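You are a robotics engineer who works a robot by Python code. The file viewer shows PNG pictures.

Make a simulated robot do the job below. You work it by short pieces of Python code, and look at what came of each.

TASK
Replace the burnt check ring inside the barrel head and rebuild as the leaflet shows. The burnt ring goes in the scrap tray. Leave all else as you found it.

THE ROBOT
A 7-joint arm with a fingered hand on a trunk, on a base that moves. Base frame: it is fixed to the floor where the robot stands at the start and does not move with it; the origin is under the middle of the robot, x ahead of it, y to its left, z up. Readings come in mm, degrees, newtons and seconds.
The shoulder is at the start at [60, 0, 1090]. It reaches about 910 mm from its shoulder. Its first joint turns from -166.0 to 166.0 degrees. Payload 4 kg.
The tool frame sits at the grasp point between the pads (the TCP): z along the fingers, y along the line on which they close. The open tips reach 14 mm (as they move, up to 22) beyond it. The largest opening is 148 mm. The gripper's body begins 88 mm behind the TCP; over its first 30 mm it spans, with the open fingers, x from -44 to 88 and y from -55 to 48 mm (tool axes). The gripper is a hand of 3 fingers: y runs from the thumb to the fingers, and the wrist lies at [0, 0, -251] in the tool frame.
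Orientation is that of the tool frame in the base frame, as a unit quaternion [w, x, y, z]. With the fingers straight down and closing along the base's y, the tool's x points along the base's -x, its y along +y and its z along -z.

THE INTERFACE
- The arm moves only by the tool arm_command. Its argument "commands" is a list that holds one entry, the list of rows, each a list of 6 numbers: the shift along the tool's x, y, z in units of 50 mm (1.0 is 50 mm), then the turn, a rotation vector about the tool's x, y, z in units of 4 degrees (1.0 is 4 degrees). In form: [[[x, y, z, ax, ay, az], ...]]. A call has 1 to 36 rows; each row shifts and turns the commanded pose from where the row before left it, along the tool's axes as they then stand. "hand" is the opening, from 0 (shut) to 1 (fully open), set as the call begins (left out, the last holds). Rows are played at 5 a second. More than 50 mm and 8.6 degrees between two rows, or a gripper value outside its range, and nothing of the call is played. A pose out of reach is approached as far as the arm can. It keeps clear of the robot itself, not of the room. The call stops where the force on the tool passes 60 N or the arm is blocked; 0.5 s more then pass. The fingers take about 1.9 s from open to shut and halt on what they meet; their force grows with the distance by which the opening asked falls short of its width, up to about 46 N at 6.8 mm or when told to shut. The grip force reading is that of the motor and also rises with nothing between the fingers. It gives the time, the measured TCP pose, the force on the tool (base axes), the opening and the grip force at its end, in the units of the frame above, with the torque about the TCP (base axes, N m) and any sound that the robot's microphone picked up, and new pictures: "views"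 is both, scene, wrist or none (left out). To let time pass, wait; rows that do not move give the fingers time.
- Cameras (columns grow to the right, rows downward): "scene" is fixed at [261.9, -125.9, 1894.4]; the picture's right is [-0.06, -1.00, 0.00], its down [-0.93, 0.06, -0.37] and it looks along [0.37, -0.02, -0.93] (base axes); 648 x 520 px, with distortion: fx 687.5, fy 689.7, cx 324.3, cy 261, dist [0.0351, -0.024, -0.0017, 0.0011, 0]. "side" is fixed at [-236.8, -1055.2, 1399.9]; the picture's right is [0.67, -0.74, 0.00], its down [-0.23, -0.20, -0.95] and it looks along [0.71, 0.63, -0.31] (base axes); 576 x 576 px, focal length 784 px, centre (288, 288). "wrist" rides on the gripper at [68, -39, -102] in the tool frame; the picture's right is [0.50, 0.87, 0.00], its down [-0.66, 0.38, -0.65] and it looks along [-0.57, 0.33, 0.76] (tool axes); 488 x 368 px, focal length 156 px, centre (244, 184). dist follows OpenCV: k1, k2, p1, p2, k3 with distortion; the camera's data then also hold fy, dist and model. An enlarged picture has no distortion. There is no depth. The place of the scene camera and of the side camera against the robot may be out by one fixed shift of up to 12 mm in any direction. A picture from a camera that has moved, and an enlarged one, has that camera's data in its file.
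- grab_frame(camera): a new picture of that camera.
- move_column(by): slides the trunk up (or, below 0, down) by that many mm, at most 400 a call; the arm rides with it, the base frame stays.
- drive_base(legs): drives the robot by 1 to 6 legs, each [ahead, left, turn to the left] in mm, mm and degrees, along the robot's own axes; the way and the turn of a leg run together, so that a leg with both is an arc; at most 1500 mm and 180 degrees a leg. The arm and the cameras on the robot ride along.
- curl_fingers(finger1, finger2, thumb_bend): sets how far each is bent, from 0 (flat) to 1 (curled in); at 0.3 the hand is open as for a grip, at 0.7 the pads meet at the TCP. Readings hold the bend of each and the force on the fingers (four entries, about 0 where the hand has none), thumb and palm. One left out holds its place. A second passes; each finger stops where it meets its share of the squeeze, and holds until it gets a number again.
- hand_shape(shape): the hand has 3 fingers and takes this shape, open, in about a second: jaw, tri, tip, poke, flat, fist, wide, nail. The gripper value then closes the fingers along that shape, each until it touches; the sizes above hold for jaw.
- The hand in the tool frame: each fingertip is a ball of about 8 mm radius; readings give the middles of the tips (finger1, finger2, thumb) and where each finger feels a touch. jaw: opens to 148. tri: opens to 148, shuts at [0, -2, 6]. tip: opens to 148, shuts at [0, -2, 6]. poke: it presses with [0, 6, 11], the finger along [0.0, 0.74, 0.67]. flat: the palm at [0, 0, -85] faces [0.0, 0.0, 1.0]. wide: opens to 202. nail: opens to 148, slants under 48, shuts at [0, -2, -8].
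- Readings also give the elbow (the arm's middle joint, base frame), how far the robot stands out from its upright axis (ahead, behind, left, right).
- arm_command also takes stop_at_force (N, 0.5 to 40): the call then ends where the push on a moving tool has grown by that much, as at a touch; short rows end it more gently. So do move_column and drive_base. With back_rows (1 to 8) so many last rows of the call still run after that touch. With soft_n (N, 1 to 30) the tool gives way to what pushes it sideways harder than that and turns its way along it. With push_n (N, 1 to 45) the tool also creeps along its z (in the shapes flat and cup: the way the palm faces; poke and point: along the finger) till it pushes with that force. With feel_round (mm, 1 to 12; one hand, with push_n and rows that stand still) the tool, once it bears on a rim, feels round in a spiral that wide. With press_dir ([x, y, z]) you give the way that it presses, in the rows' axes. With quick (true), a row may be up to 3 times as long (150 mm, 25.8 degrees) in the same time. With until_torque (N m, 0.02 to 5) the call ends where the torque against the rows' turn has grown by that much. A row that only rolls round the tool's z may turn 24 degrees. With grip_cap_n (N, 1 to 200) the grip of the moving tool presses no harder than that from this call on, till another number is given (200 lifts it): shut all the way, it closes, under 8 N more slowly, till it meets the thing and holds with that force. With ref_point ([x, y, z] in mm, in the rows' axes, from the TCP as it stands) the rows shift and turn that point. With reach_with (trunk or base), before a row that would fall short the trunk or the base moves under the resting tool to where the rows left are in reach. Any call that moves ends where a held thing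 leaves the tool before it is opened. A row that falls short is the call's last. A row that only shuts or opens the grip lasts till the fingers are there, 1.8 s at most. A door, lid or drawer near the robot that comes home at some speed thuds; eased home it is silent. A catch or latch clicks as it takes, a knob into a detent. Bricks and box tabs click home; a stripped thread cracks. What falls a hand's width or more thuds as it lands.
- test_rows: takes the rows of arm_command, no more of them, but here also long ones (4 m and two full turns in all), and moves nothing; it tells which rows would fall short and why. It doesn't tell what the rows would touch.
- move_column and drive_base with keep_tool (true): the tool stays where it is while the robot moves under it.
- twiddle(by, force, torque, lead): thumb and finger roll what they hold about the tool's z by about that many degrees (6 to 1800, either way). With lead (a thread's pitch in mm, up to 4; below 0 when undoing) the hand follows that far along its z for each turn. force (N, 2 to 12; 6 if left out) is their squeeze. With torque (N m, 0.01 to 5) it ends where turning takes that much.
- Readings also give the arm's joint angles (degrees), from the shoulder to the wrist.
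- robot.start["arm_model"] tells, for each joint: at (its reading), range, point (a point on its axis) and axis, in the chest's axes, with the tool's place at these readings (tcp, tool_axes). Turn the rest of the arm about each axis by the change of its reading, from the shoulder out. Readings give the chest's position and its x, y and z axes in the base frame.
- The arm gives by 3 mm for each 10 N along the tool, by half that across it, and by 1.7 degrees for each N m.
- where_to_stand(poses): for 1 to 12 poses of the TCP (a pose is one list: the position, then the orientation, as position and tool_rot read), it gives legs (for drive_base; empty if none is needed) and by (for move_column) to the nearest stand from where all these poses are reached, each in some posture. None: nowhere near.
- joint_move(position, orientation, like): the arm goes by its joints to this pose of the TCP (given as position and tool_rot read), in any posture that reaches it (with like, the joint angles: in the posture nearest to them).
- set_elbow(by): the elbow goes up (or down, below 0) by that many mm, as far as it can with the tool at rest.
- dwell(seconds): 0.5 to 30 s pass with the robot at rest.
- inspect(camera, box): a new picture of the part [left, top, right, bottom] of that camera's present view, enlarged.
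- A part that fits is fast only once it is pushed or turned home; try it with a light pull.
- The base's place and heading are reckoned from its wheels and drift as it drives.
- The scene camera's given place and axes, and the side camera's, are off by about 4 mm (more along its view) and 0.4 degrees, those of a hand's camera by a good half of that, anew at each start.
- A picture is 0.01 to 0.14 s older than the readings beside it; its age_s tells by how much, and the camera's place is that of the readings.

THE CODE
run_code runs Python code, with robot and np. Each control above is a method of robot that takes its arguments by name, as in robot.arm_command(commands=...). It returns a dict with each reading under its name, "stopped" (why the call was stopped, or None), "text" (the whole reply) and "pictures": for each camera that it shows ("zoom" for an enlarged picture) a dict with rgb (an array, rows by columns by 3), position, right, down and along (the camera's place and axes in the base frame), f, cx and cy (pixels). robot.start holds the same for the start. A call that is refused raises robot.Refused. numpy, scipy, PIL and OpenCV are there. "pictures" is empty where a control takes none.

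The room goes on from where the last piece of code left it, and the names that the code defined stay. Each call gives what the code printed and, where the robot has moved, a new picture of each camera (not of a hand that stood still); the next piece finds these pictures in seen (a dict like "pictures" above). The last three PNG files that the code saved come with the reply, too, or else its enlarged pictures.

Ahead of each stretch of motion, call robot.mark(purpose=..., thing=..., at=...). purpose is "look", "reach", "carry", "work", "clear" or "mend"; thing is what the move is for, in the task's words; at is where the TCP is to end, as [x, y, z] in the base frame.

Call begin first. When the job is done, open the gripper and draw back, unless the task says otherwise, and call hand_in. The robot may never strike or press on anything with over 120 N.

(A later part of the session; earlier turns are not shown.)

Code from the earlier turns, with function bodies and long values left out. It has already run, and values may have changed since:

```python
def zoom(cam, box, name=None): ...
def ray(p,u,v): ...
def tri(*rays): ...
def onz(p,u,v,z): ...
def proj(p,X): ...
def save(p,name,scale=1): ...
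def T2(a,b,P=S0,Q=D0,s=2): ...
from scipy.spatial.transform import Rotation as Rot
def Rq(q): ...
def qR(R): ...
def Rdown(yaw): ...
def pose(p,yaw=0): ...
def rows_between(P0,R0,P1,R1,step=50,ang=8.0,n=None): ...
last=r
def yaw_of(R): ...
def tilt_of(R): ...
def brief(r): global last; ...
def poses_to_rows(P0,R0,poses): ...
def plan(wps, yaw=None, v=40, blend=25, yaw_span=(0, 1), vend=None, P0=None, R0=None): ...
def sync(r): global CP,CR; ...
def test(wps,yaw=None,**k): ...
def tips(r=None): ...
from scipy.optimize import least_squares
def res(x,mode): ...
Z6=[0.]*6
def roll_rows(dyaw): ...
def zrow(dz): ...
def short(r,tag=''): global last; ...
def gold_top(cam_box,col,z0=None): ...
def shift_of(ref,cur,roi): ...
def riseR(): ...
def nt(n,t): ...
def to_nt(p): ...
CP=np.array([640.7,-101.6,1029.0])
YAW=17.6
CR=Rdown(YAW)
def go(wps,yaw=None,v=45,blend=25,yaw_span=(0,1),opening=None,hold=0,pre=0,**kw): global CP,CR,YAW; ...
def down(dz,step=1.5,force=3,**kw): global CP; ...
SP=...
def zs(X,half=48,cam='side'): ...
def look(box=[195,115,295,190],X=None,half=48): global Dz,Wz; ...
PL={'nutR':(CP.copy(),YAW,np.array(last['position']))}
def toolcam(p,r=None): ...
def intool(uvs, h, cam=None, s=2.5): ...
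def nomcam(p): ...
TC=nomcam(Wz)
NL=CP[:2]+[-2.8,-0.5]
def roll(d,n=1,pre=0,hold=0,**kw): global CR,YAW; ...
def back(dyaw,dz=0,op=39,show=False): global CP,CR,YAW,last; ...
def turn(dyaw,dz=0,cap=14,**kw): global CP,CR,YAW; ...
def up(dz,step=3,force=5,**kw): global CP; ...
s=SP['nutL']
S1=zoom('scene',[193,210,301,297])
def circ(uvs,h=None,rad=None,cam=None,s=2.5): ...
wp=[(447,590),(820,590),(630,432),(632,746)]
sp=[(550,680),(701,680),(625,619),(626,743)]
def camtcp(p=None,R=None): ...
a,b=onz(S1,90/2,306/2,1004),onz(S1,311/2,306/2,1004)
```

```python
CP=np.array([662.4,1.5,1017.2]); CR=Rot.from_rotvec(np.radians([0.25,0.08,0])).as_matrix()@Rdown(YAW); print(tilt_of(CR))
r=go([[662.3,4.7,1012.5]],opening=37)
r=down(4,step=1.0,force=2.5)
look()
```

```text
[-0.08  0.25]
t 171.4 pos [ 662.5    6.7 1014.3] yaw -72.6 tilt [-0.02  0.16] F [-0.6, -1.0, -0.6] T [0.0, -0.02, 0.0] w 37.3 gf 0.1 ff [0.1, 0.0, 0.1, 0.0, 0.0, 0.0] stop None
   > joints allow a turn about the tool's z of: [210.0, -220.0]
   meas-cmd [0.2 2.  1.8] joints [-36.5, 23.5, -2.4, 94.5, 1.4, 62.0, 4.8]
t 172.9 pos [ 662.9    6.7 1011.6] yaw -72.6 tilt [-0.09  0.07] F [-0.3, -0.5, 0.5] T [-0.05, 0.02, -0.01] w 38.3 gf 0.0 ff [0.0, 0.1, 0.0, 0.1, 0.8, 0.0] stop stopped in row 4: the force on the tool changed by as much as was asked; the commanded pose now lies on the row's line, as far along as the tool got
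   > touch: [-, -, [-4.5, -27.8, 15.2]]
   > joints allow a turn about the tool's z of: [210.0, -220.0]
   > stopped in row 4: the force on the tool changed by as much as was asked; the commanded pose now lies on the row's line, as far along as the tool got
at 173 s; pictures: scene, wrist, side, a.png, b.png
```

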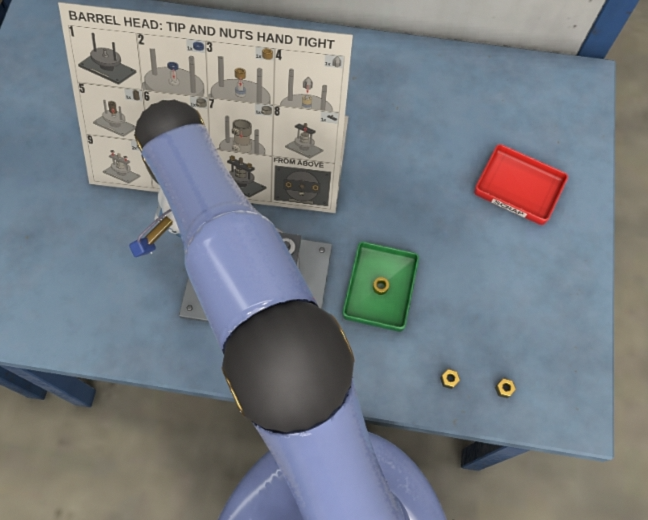

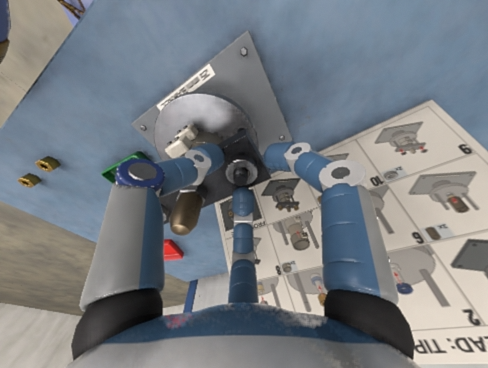

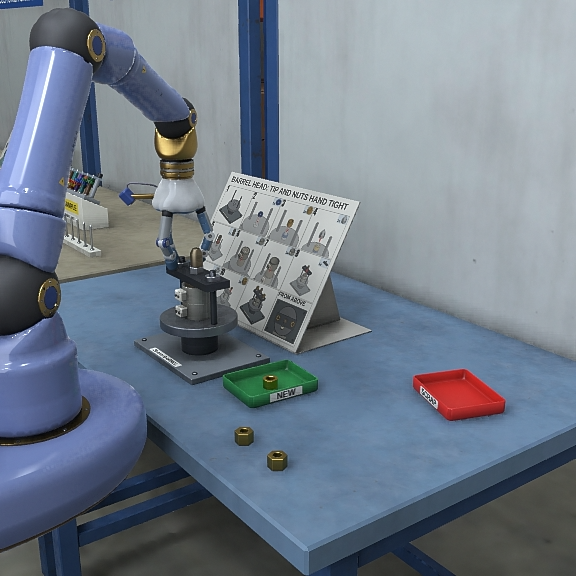

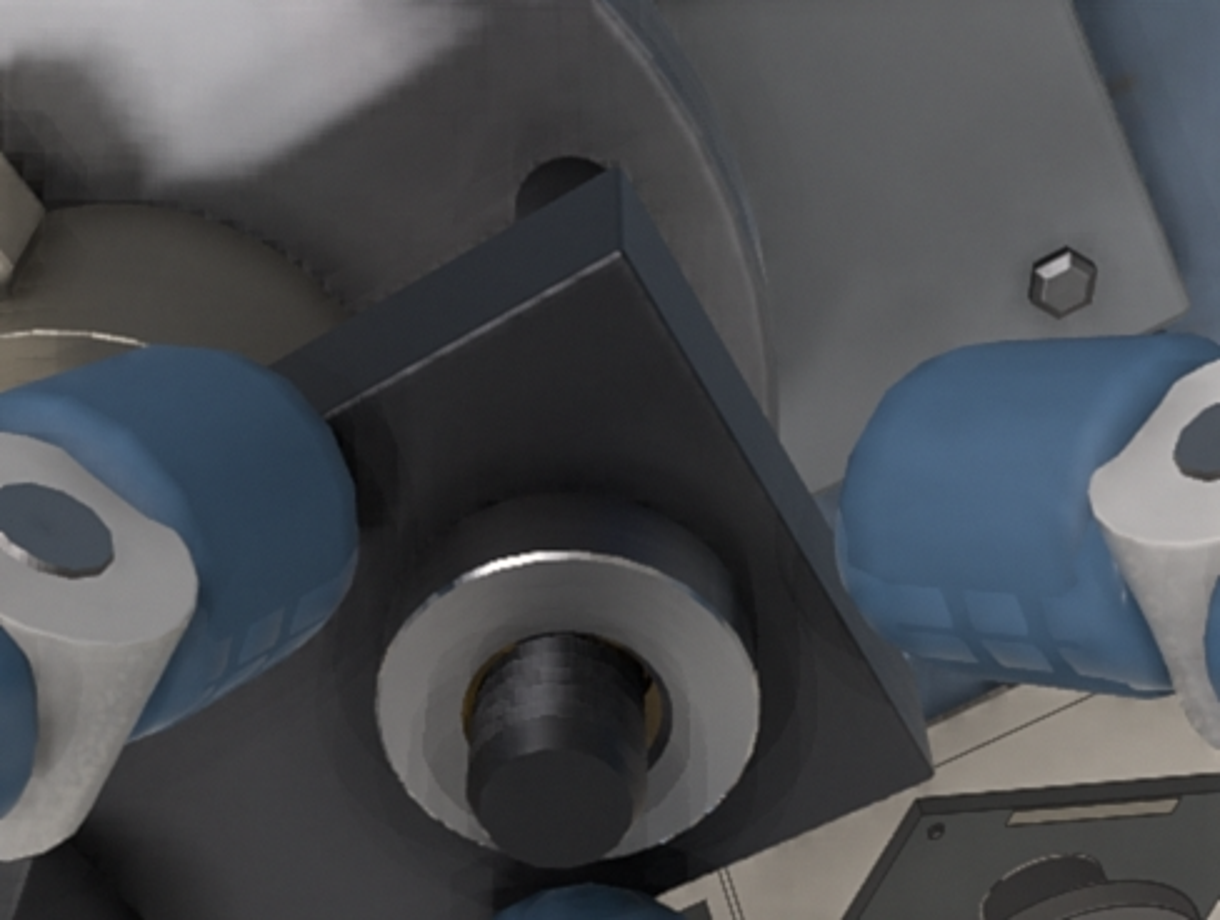

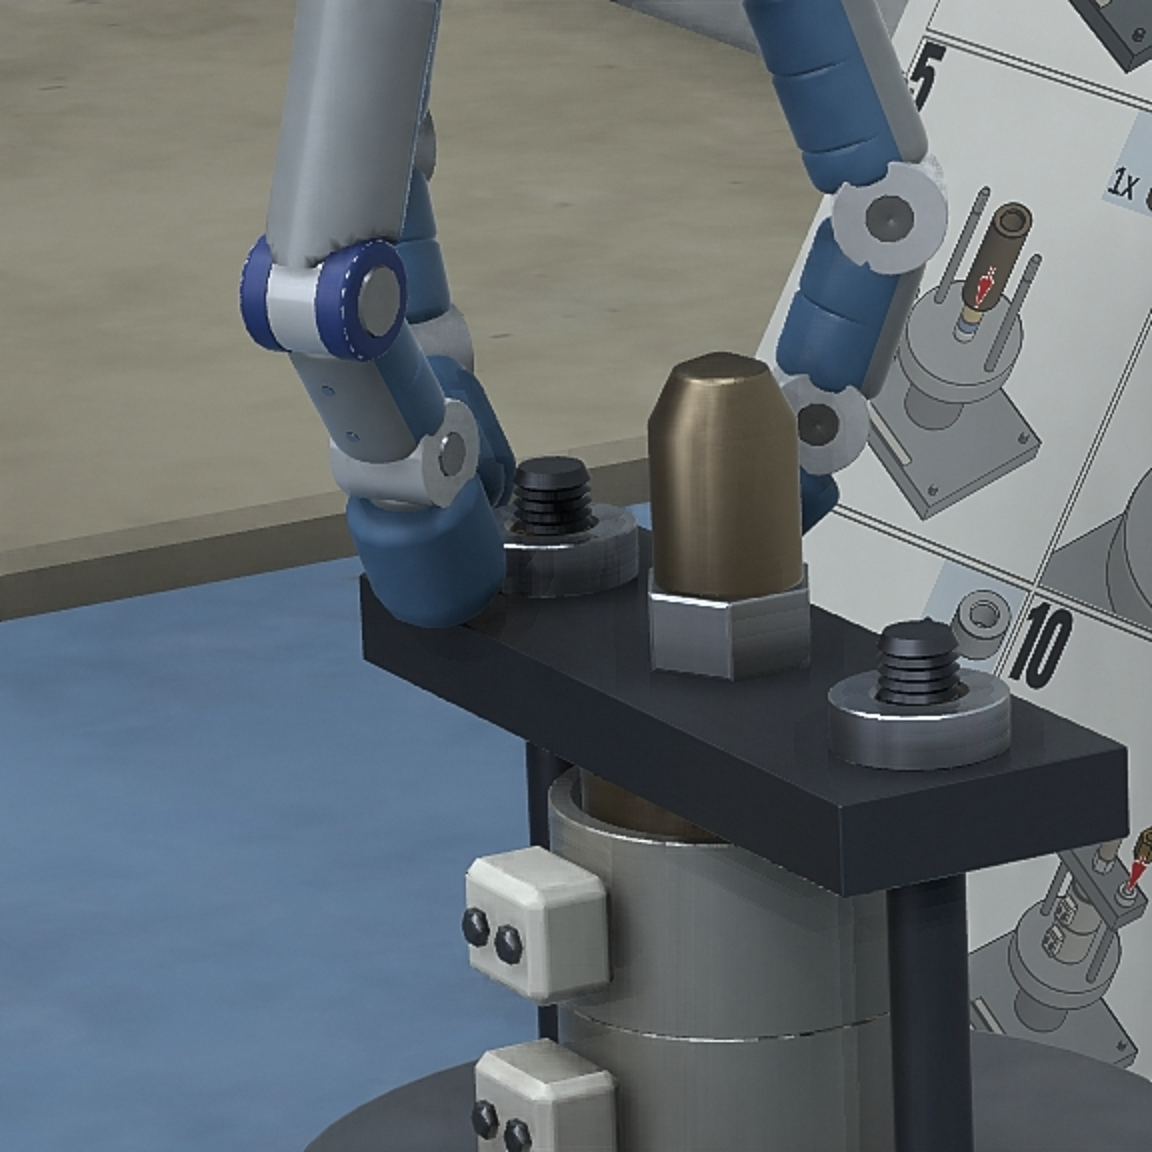

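```python
off,h=circ([(376,706),(760,706),(566,550),(568,860)],rad=13.2)
circ([(476,806),(635,806),(555,750),(555,868)],h=h+9.7)
CP=np.array([662.0,7.6,1004.3-h]); print(CP,camtcp())
```

```text
tool xy [-1.76 -1.31] h -3.39 base offset [-0.72 -2.07] rms 0.04
tool xy [-2.49 -1.7 ] rad 5.08 base offset [-0.88 -2.88] rms 0.09
[ 662.      7.6  1007.69] [ 663.93    7.16 1011.1 ]
at 173 s; pictures: none, as the robot has not moved
```

```python
CP=np.array([662.0,7.6,1010.5])
r=go([[662.1,4.8,1010.0]],opening=33)
r=robot.arm_command(commands=[[Z6,Z6]],hand=0.05,grip_cap_n=10); brief(r)
robot.mark(purpose='carry',thing='left washer',at=[*SP['washL'],854])
r=up(21,step=4.2,force=6)
look()
```

```text
t 173.6 pos [ 664.     4.7 1011.4] yaw -72.8 tilt [0.02 0.41] F [2.9, 0.8, 3.9] T [0.0, -0.02, 0.04] w 31.3 gf 5.5 ff [6.0, 6.1, 0.0, 0.0, 4.6, 0.0] stop None
   > touch: [[10.5, 5.4, 9.7], [-12.4, 3.0, 10.1], [-0.1, -11.9, 8.6]]
   > joints allow a turn about the tool's z of: [210.0, -220.0]
   meas-cmd [ 1.9 -0.1  1.4] joints [-36.3, 23.6, -2.4, 94.9, 1.4, 61.4, 4.6]
t 174.1 pos [ 663.5    3.8 1011.5] yaw -72.8 tilt [0.02 0.41] F [1.2, 0.0, 6.1] T [0.01, -0.02, 0.03] w 28.1 gf 10.3 ff [5.0, 4.1, 0.0, 0.0, 4.2, 0.0] stop None
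   > mean force: [1.69, 1.0, 5.47]
   > touch: [[11.5, 5.3, 11.0], [-12.0, 3.1, 9.4], [-1.7, -14.1, 8.6]]
   > joints allow a turn about the tool's z of: [210.0, -220.0]
t 175.9 pos [ 662.3    4.4 1030.6] yaw -72.8 tilt [-0.05  0.32] F [0.5, 0.2, 0.1] T [0.0, -0.02, -0.05] w 20.6 gf 9.7 ff [0.0, 0.0, 0.0, 0.0, 0.1, 0.0] stop stopped in row 5: the held thing left the tool; the commanded pose is now the measured one
   > joints allow a turn about the tool's z of: [210.0, -190.0]
   > stopped in row 5: the held thing left the tool; the commanded pose is now the measured one
at 176 s; pictures: scene, wrist, side, a.png, b.png
```

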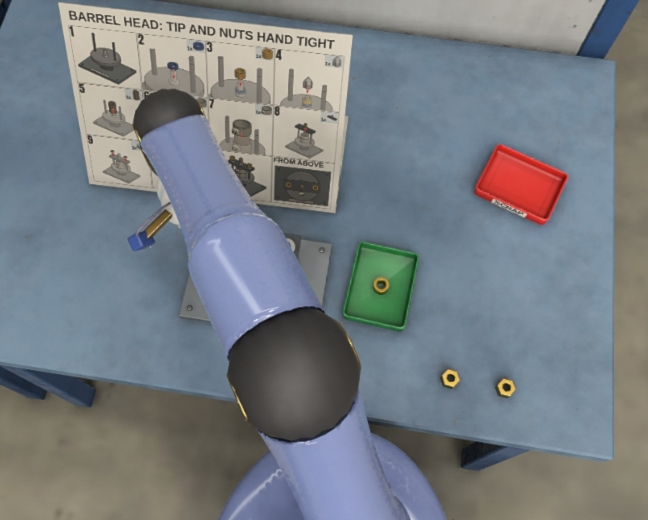

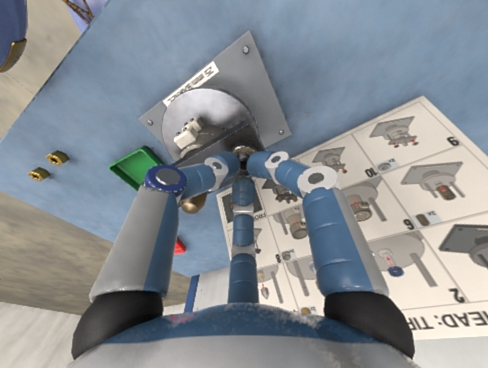

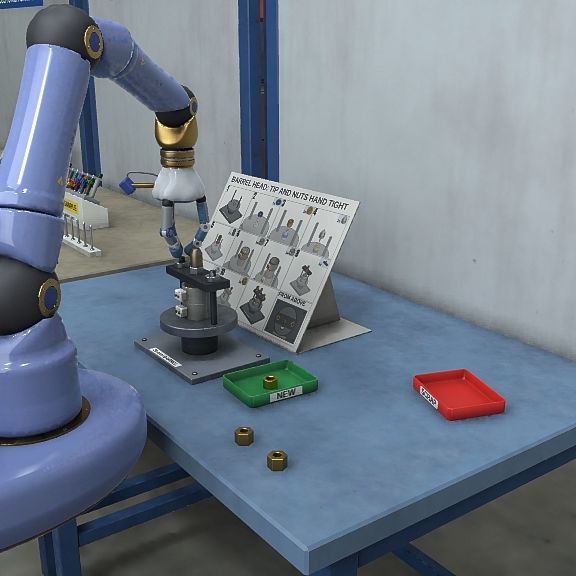

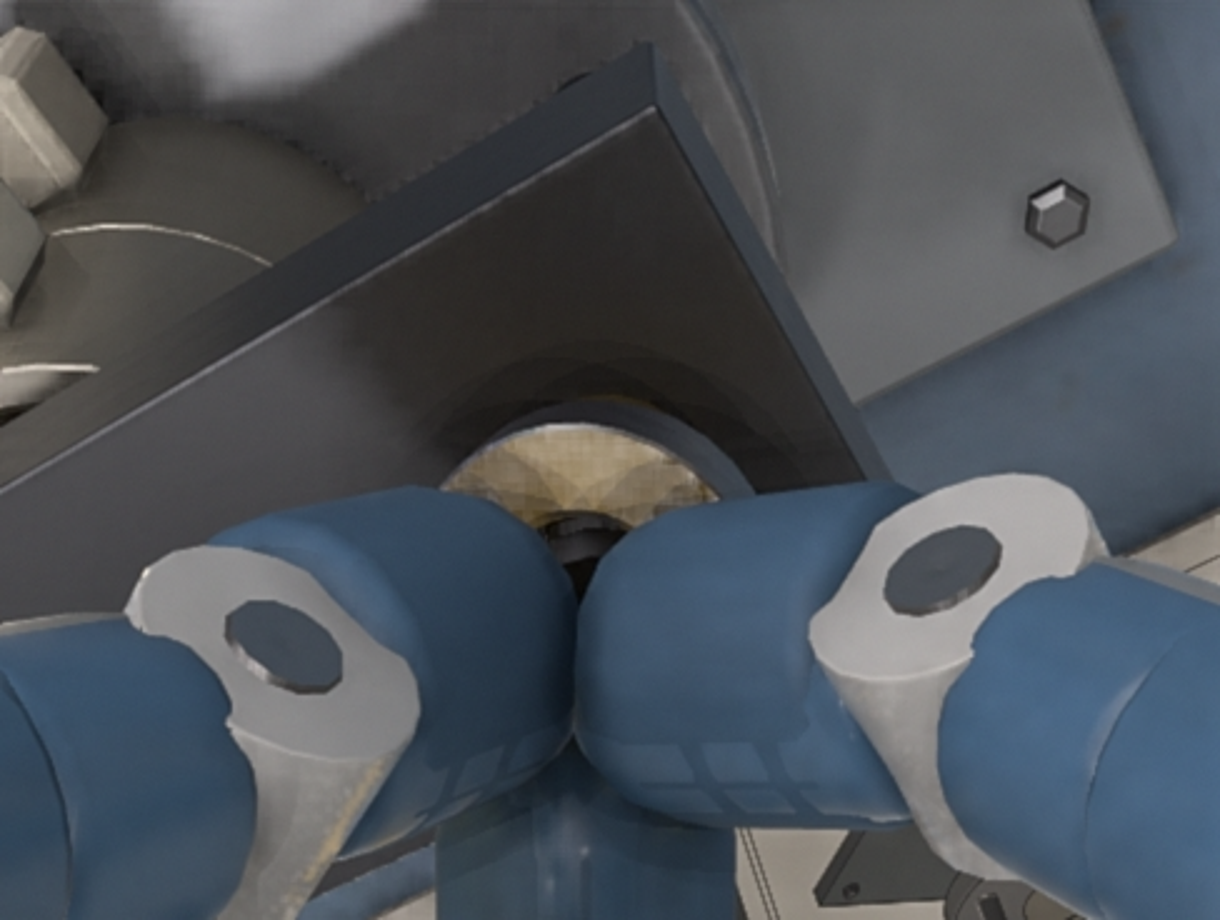

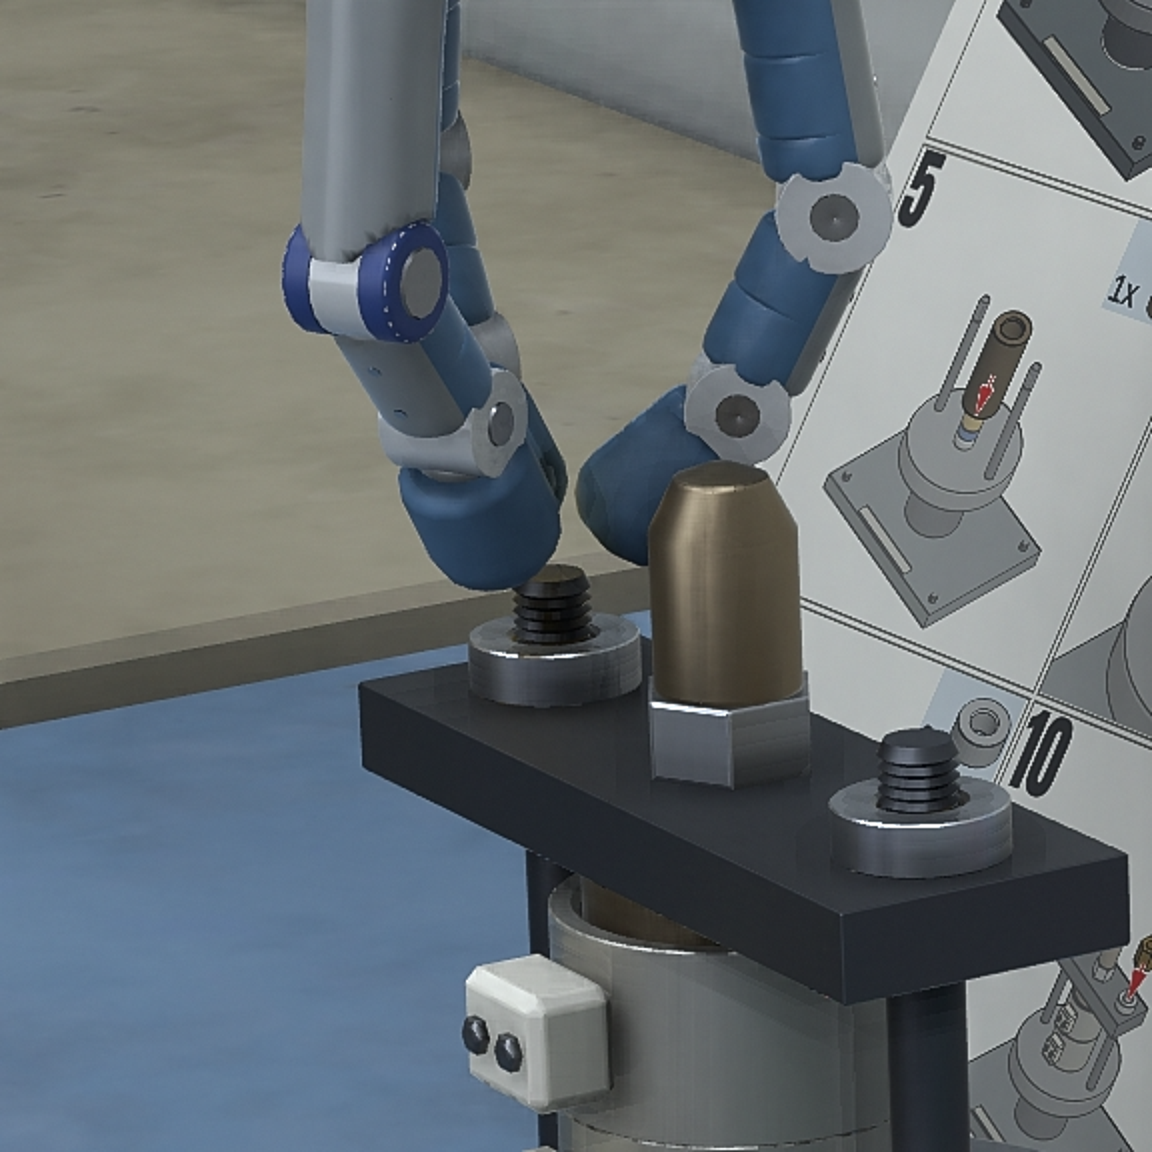

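```python
CP=np.array([662.3,4.4,1030.6])
robot.mark(purpose='mend',thing='left washer',at=[662.2,4.5,1005])
r=robot.hand_shape(shape='nail'); brief(r); print(r['fingertips'])
r=go([[662.2,4.5,1022]],opening=38,hold=6,v=6); print(r['fingertips'])
look()
```

```text
t 177.3 pos [ 662.4    4.3 1030.6] yaw -72.8 tilt [-0.05  0.32] F [-0.1, 0.7, 1.3] T [0.03, 0.05, 0.0] w 138.7 gf 0.2 ff [0.0, 0.0, 0.1, 0.0, 0.1, 0.0] stop None
[[67.7, 39.1, 6.8], [-68.0, 39.4, 7.2], [0.3, -78.1, 8.2]]
t 179.6 pos [ 662.     4.9 1022.8] yaw -72.8 tilt [-0.05  0.32] F [-0.3, -0.5, 0.2] T [0.02, -0.01, 0.01] w 46.5 gf 0.1 ff [0.0, 0.1, 0.0, 0.0, 0.0, 0.1] stop None
   > mean force: [0.14, -0.02, -0.19]
   > joints allow a turn about the tool's z of: [210.0, -220.0]
   meas-cmd [-0.2  0.4  0.8] joints [-36.2, 22.8, -2.3, 93.9, 1.3, 63.2, 4.8]
[[23.3, 13.8, -8.8], [-24.1, 13.7, -8.5], [0.3, -28.7, -6.9]]
at 180 s; pictures: scene, wrist, side, a.png, b.png
```

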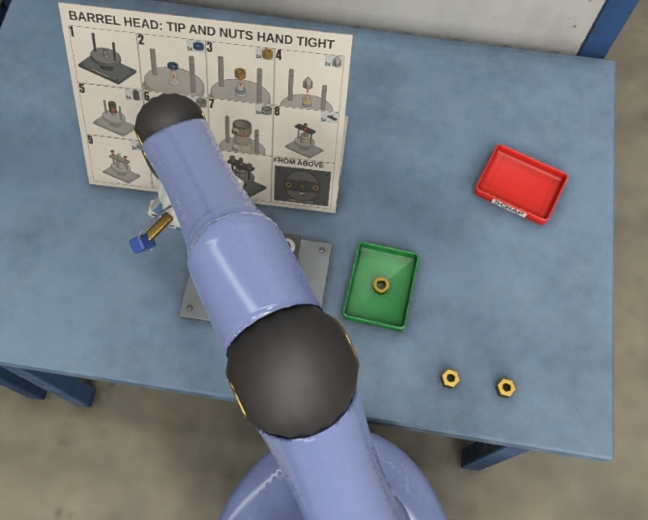

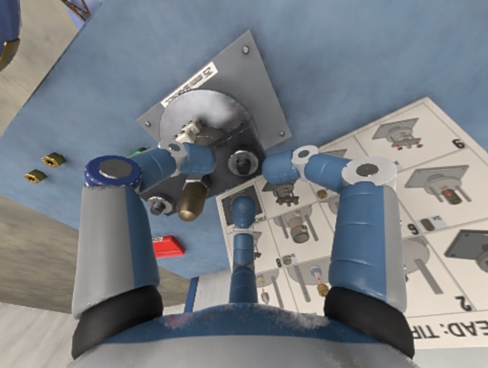

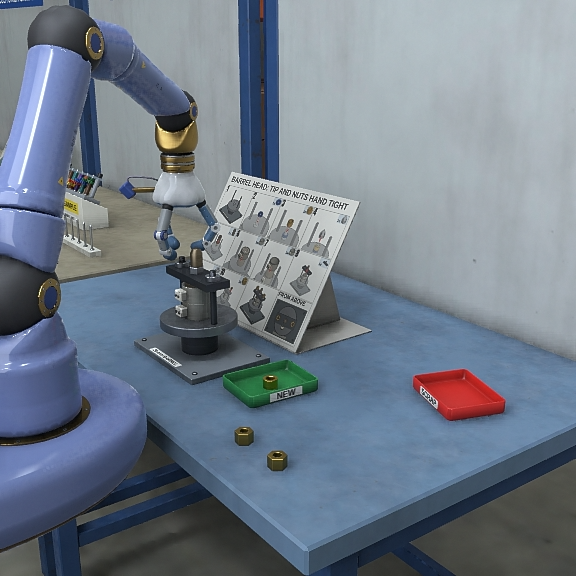

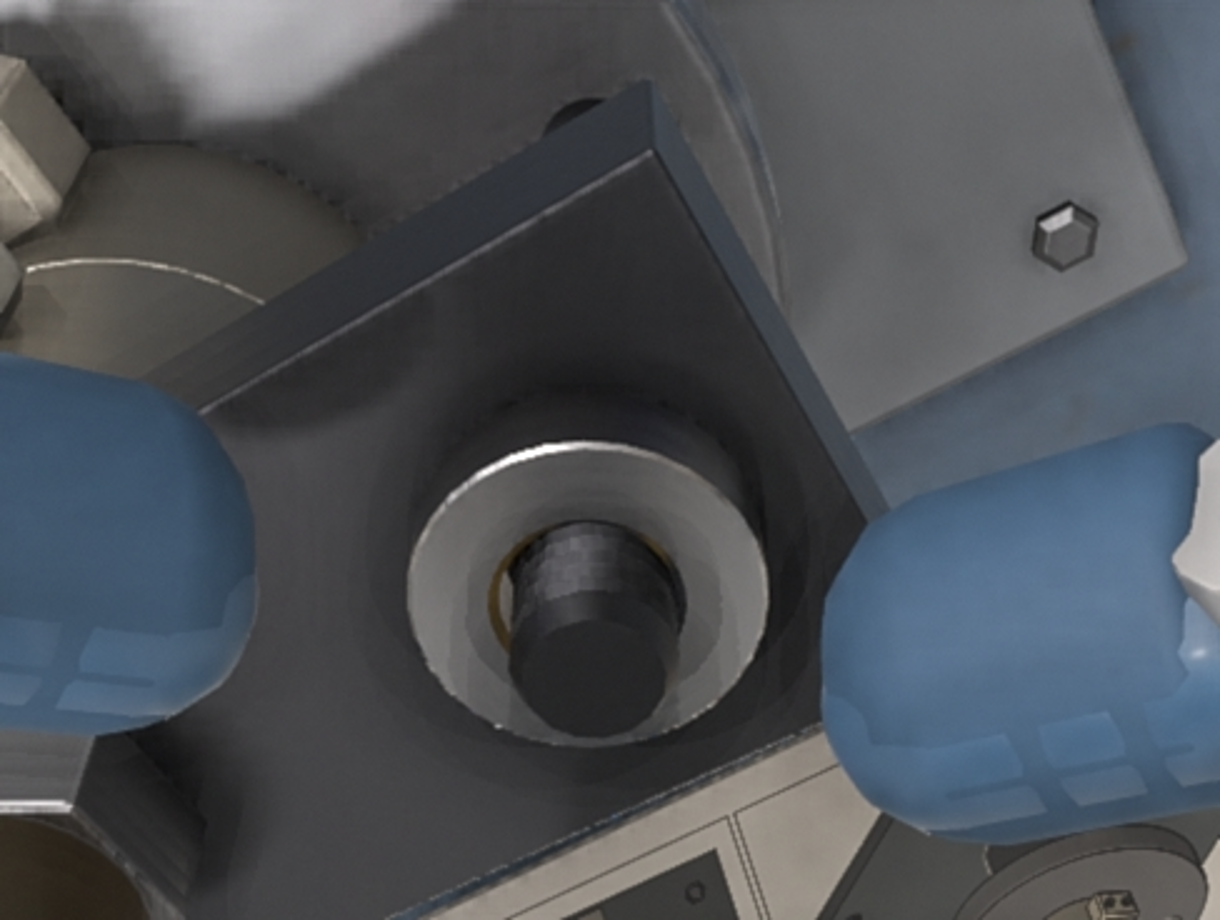

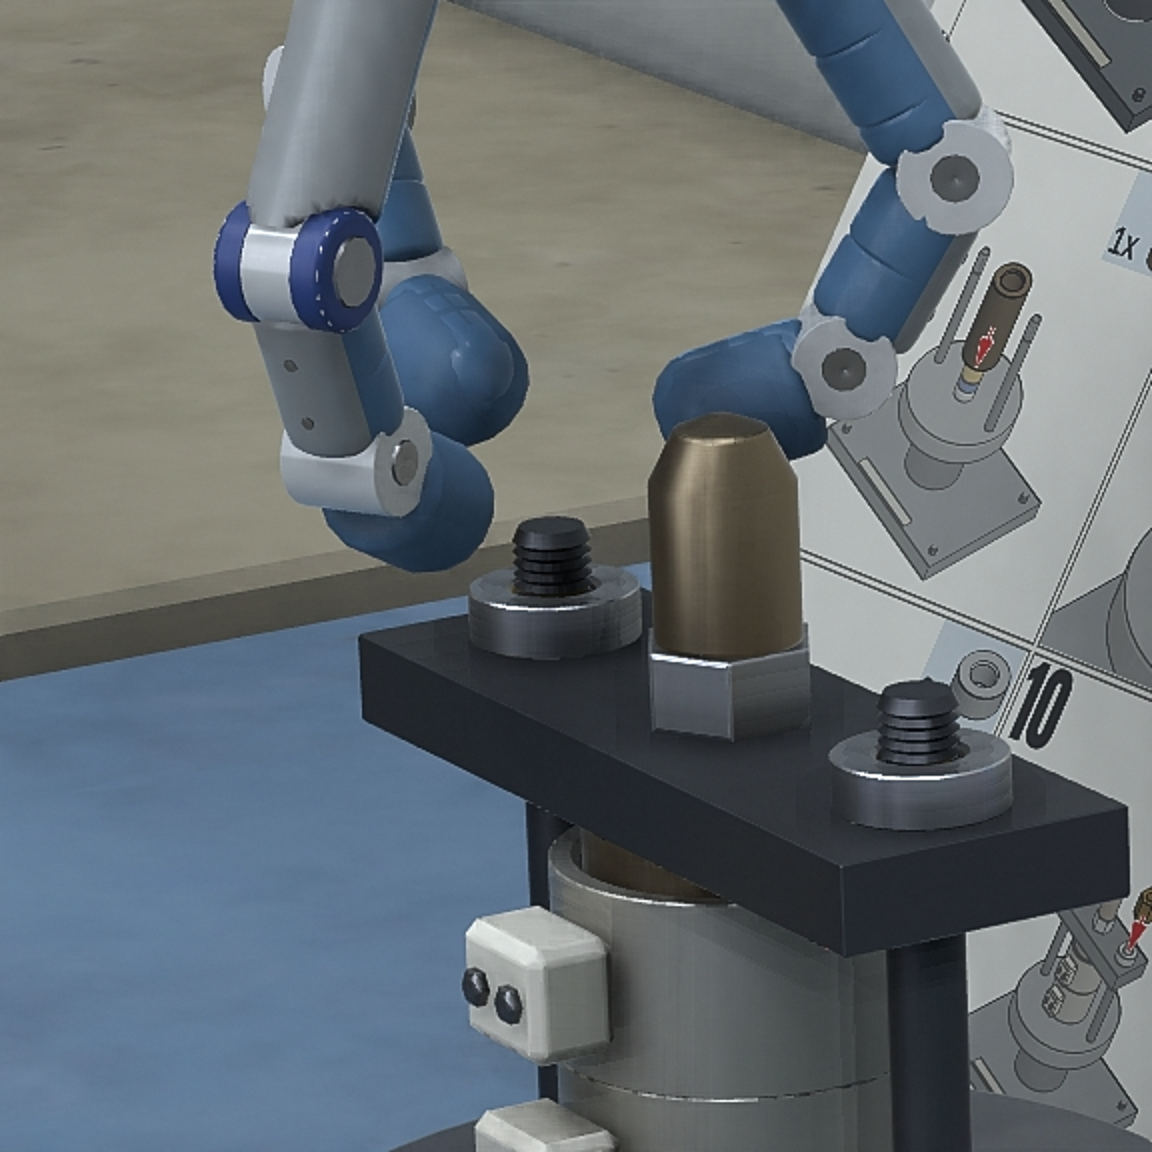

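```python
circ([(407,595),(769,595),(586,441),(590,746)],h=-18)
r=go([[662.2,4.4,1004]],v=12)
r=down(10,step=1.3,force=2.5); print(r['fingertips'])
look()
```

```text
tool xy [-1.55  0.08] rad 13.50 base offset [ 0.54 -1.45] rms 0.01
t 180.9 pos [ 661.4    3.9 1004.7] yaw -72.8 tilt [-0.05  0.32] F [0.1, 0.2, -0.3] T [-0.03, -0.04, 0.01] w 38.0 gf 0.1 ff [0.0, 0.0, 0.0, 0.0, 0.0, 0.0] stop None
   > joints allow a turn about the tool's z of: [210.0, -220.0]
   meas-cmd [-0.8 -0.5  0.7] joints [-36.1, 24.0, -2.2, 95.6, 1.3, 60.5, 4.7]
t 183.2 pos [660.7   5.7 996.9] yaw -72.5 tilt [-0.12  0.23] F [0.4, -0.2, 0.4] T [-0.03, 0.02, 0.01] w 38.0 gf 0.1 ff [0.1, 0.4, 0.0, 0.0, 0.6, 0.0] stop stopped in row 8: the force on the tool changed by as much as was asked; the commanded pose now lies on the row's line, as far along as the tool got
   > touch: [-, [-17.9, 13.0, -0.1], [-0.2, -27.4, 0.0]]
   > joints allow a turn about the tool's z of: [210.0, -220.0]
   > stopped in row 8: the force on the tool changed by as much as was asked; the commanded pose now lies on the row's line, as far along as the tool got
[[22.5, 13.6, -8.1], [-22.5, 12.9, -8.5], [0.4, -27.3, -7.9]]
at 183 s; pictures: scene, wrist, side, a.png, b.png
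```

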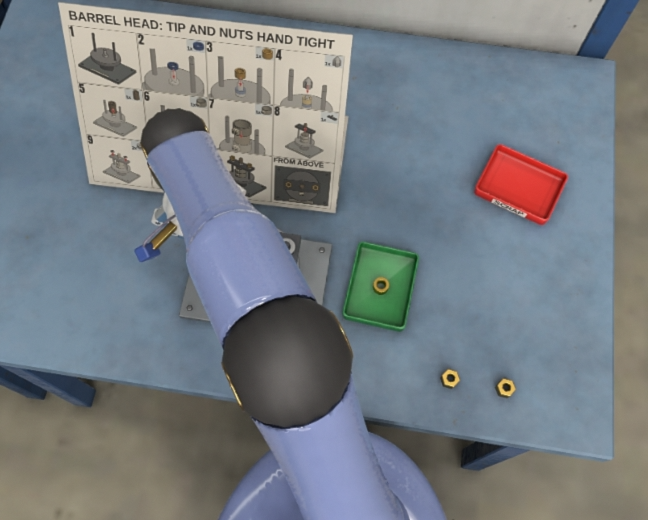

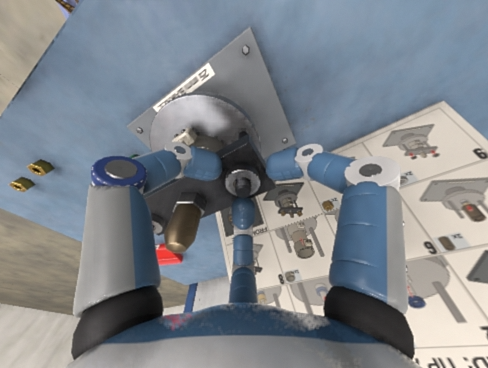

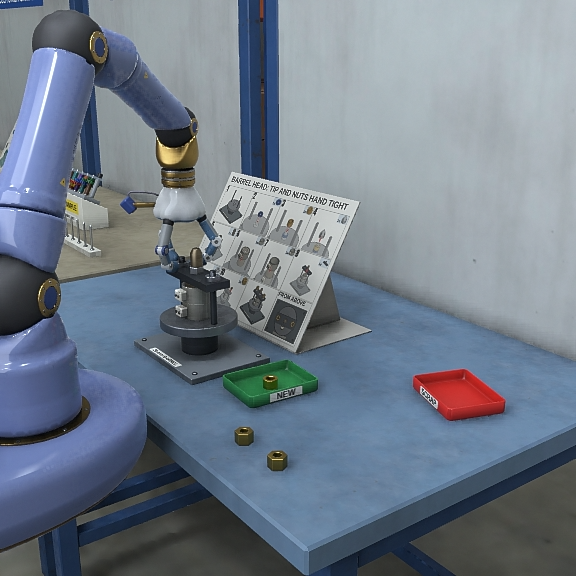

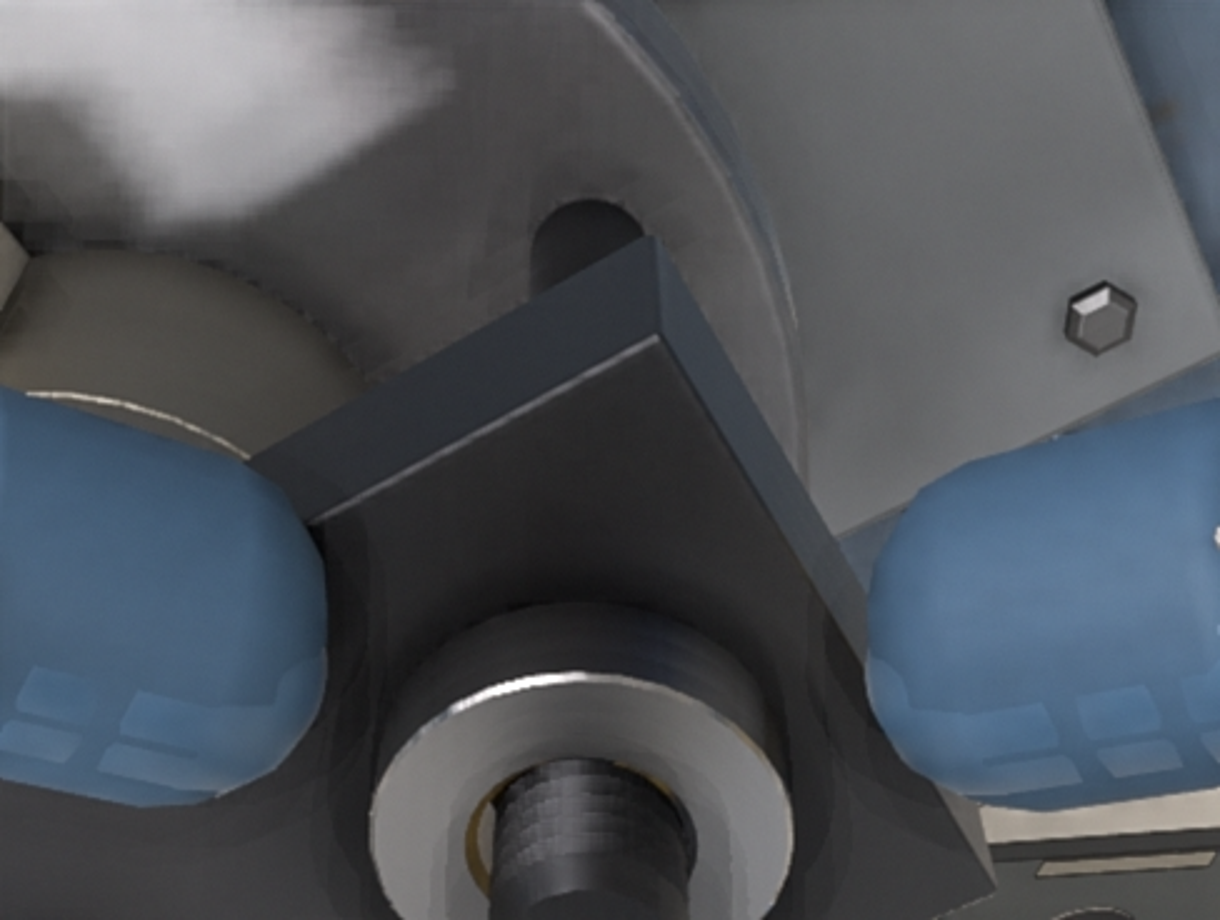

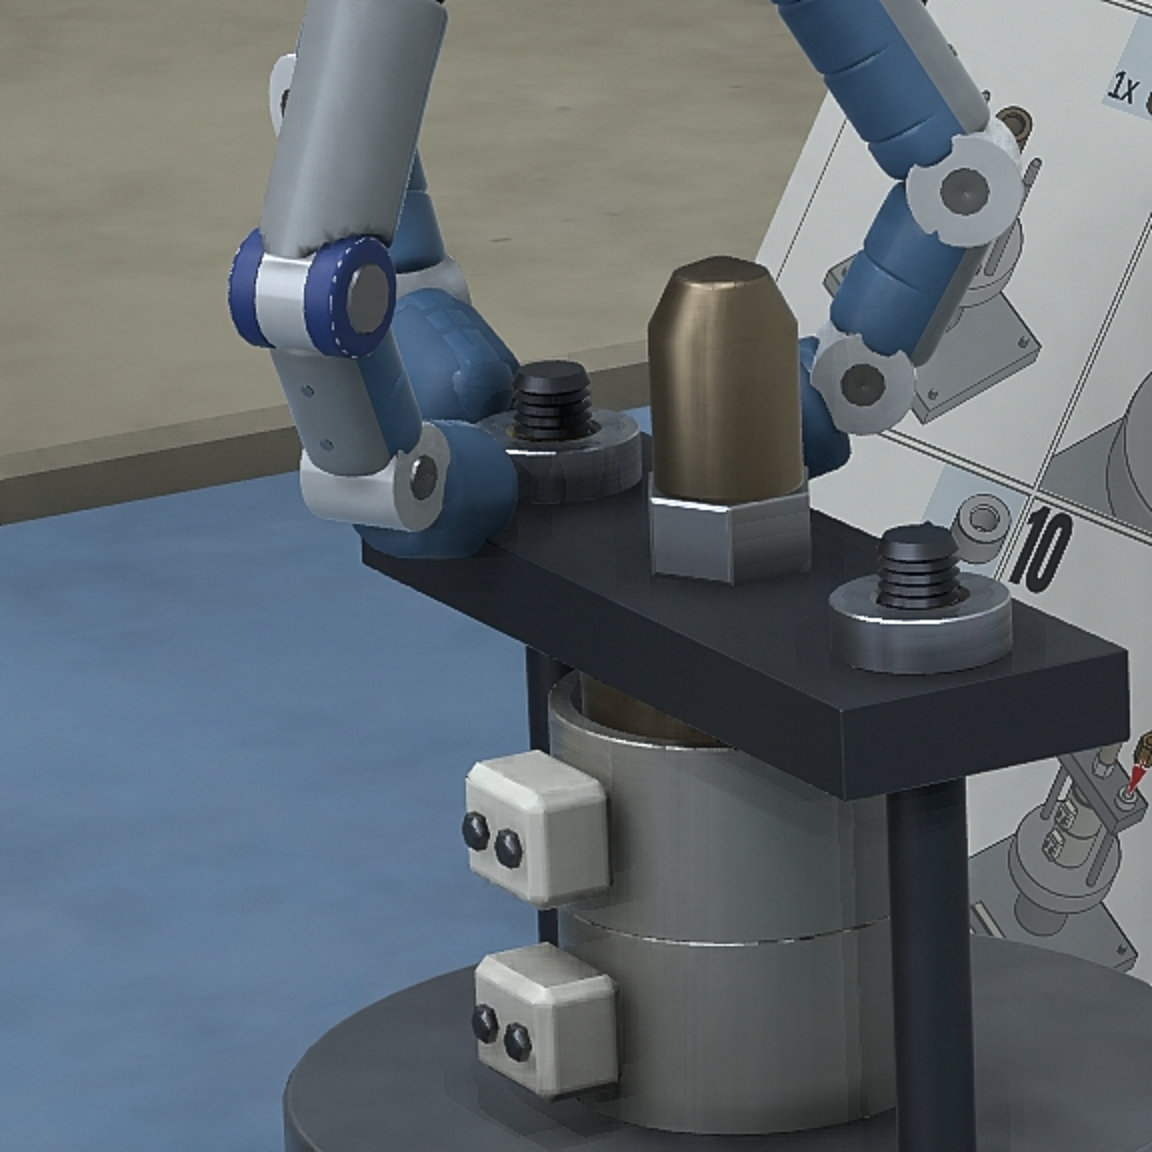

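```python
r=robot.arm_command(commands=[[Z6]*4],hand=0,grip_cap_n=5,push_n=3); brief(r); print(r['fingertips'])
WB=[194,140,294,215]
look(WB)
```

```text
t 184.6 pos [662.2   5.7 994.8] yaw -72.5 tilt [-0.21  0.3 ] F [1.4, 2.7, 1.2] T [0.06, 0.03, 0.03] w 24.6 gf 4.9 ff [4.7, 4.3, 0.0, 0.0, 2.2, 0.0] stop None
   > mean force: [0.86, 1.1, 2.52]
   > touch: [[13.1, 9.5, -1.1], [-11.1, 6.6, -7.9], [-1.2, -13.4, -8.3]]
   > joints allow a turn about the tool's z of: [210.0, -220.0]
[[17.8, 9.8, -7.9], [-15.8, 9.1, -8.7], [0.6, -19.1, -8.9]]
at 185 s; pictures: scene, wrist, side, a.png, b.png
```

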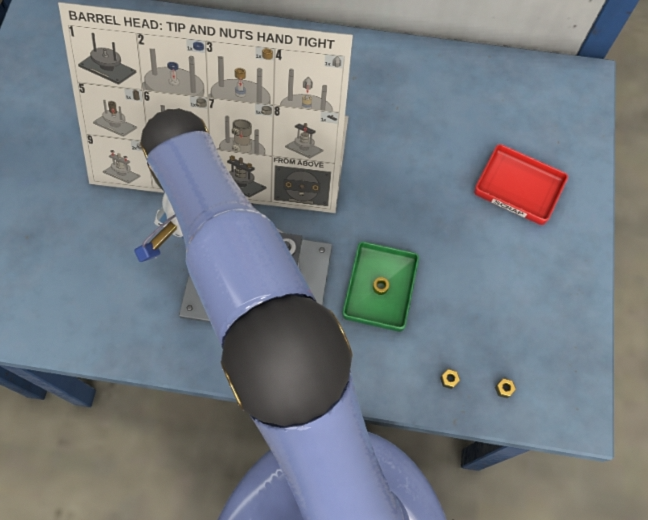

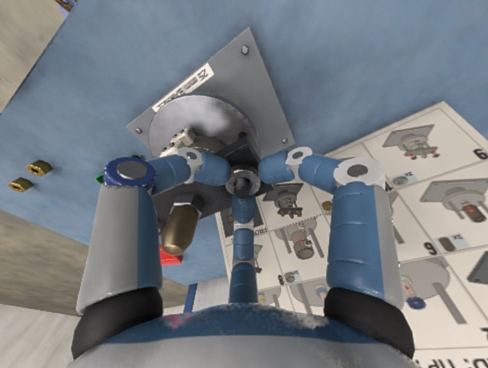

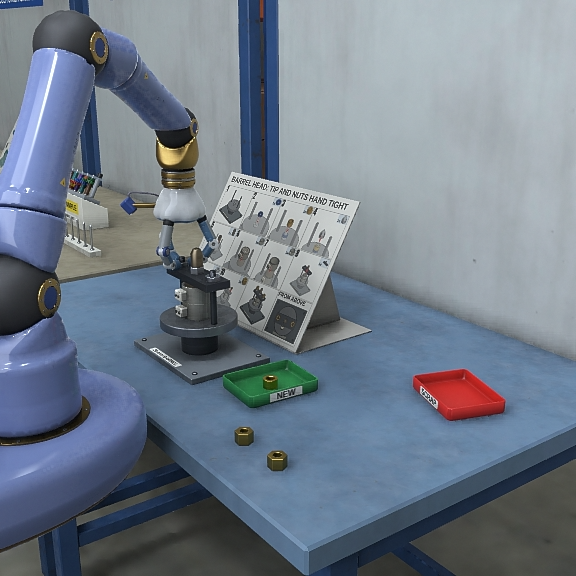

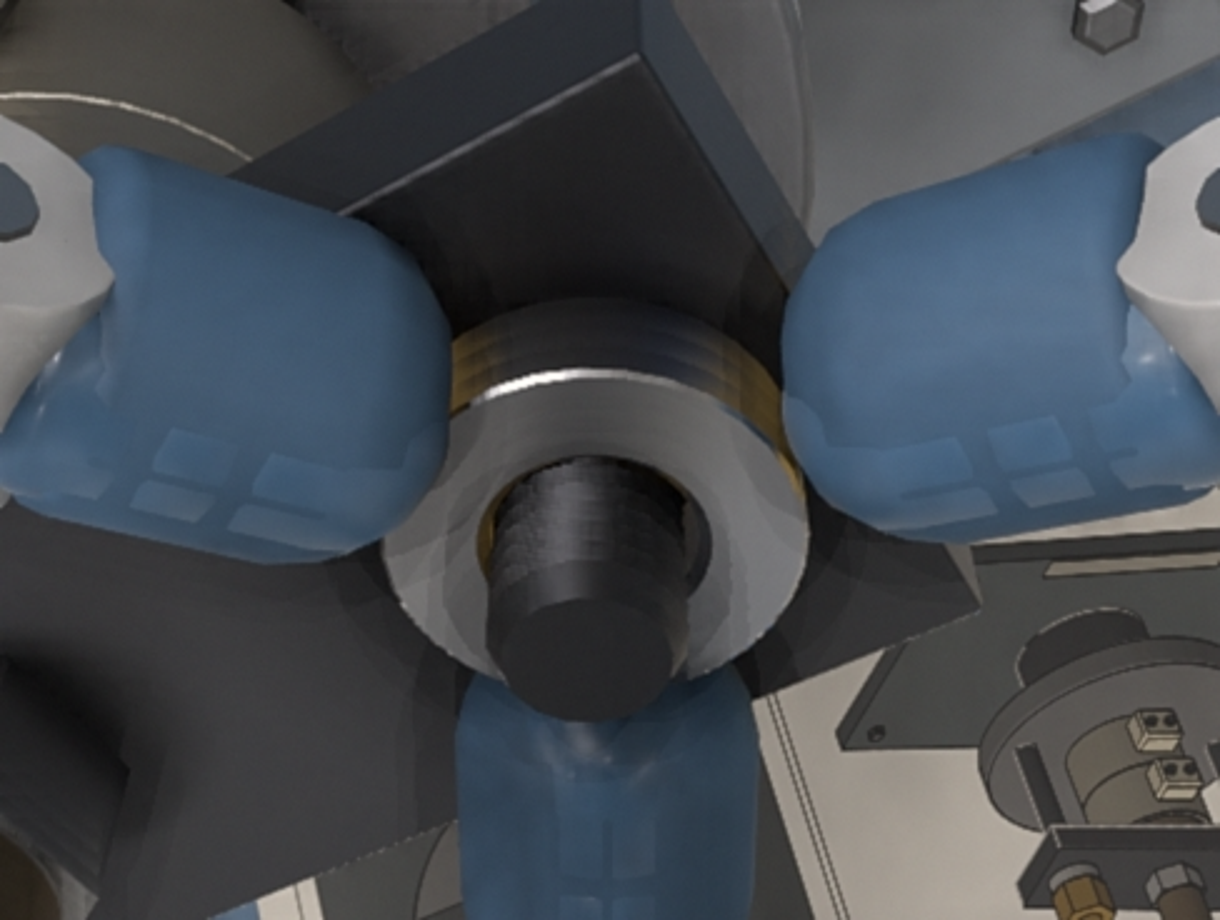

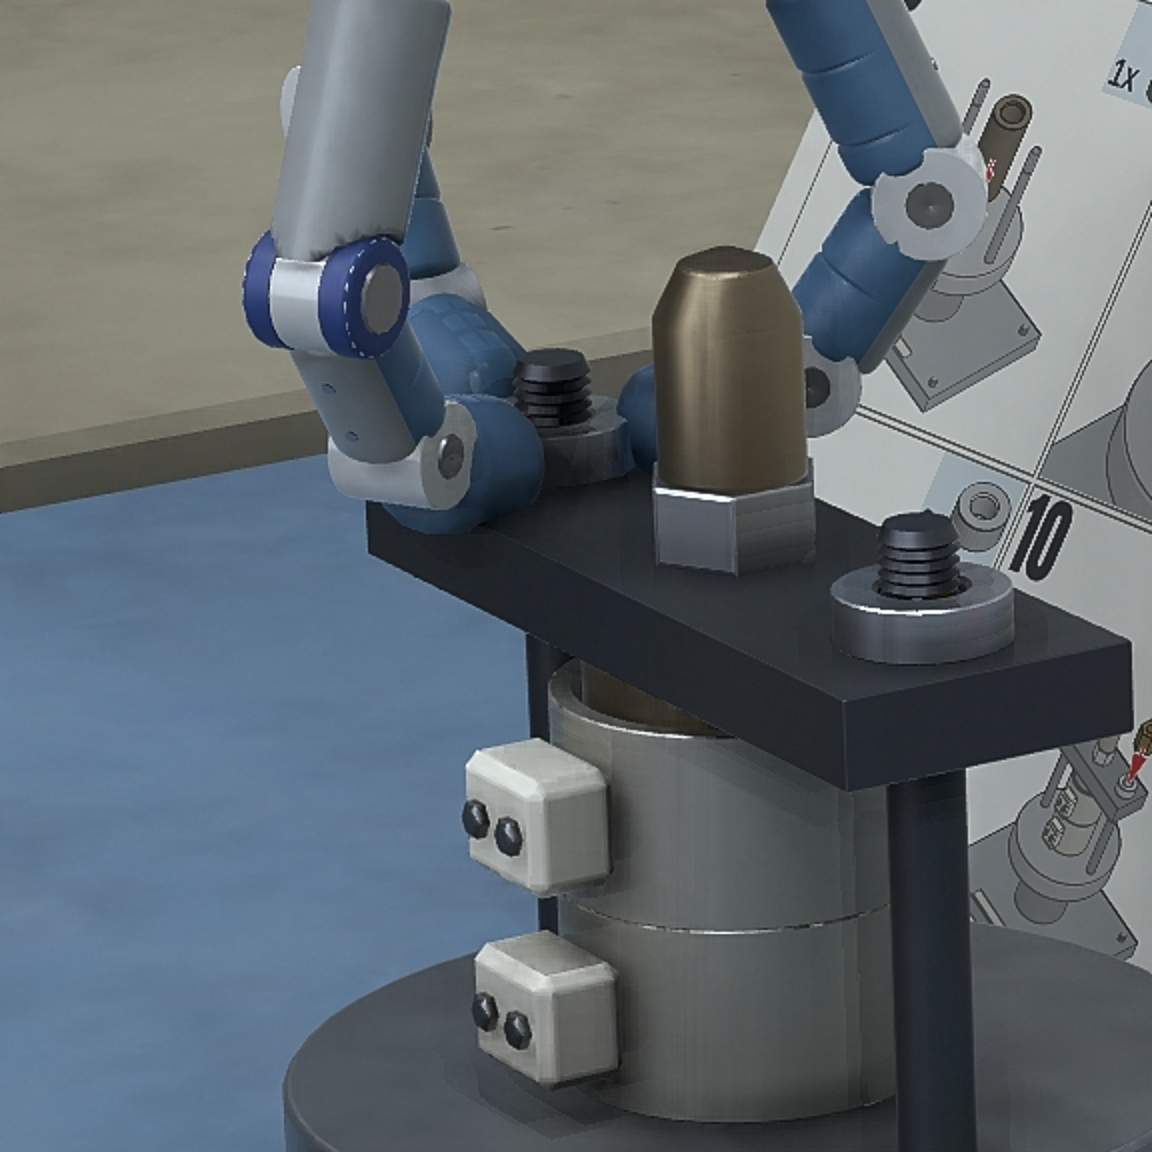

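```python
CP=np.array([662.0,5.0,995.3])
robot.mark(purpose='carry',thing='left washer',at=[*SP['washL'],841])
r=robot.arm_command(commands=[[zrow(0.8)]*3]); CP=CP+[0,0,2.4]; brief(r); print(r['fingertips'])
look(WB)
```

```text
t 185.7 pos [663.2   6.7 996.8] yaw -72.8 tilt [-0.12  0.23] F [0.6, -0.1, 0.0] T [0.03, 0.03, -0.01] w 23.6 gf 3.9 ff [1.7, 2.6, 0.1, 0.1, 1.6, 0.0] stop None
   > touch: [[9.9, 7.1, -7.8], [-10.5, 6.3, -8.7], [-0.7, -12.4, -9.2]]
   > joints allow a turn about the tool's z of: [210.0, -220.0]
[[15.6, 8.7, -9.0], [-15.8, 9.3, -10.1], [-0.2, -19.3, -9.4]]
at 186 s; pictures: scene, wrist, side, a.png, b.png
```

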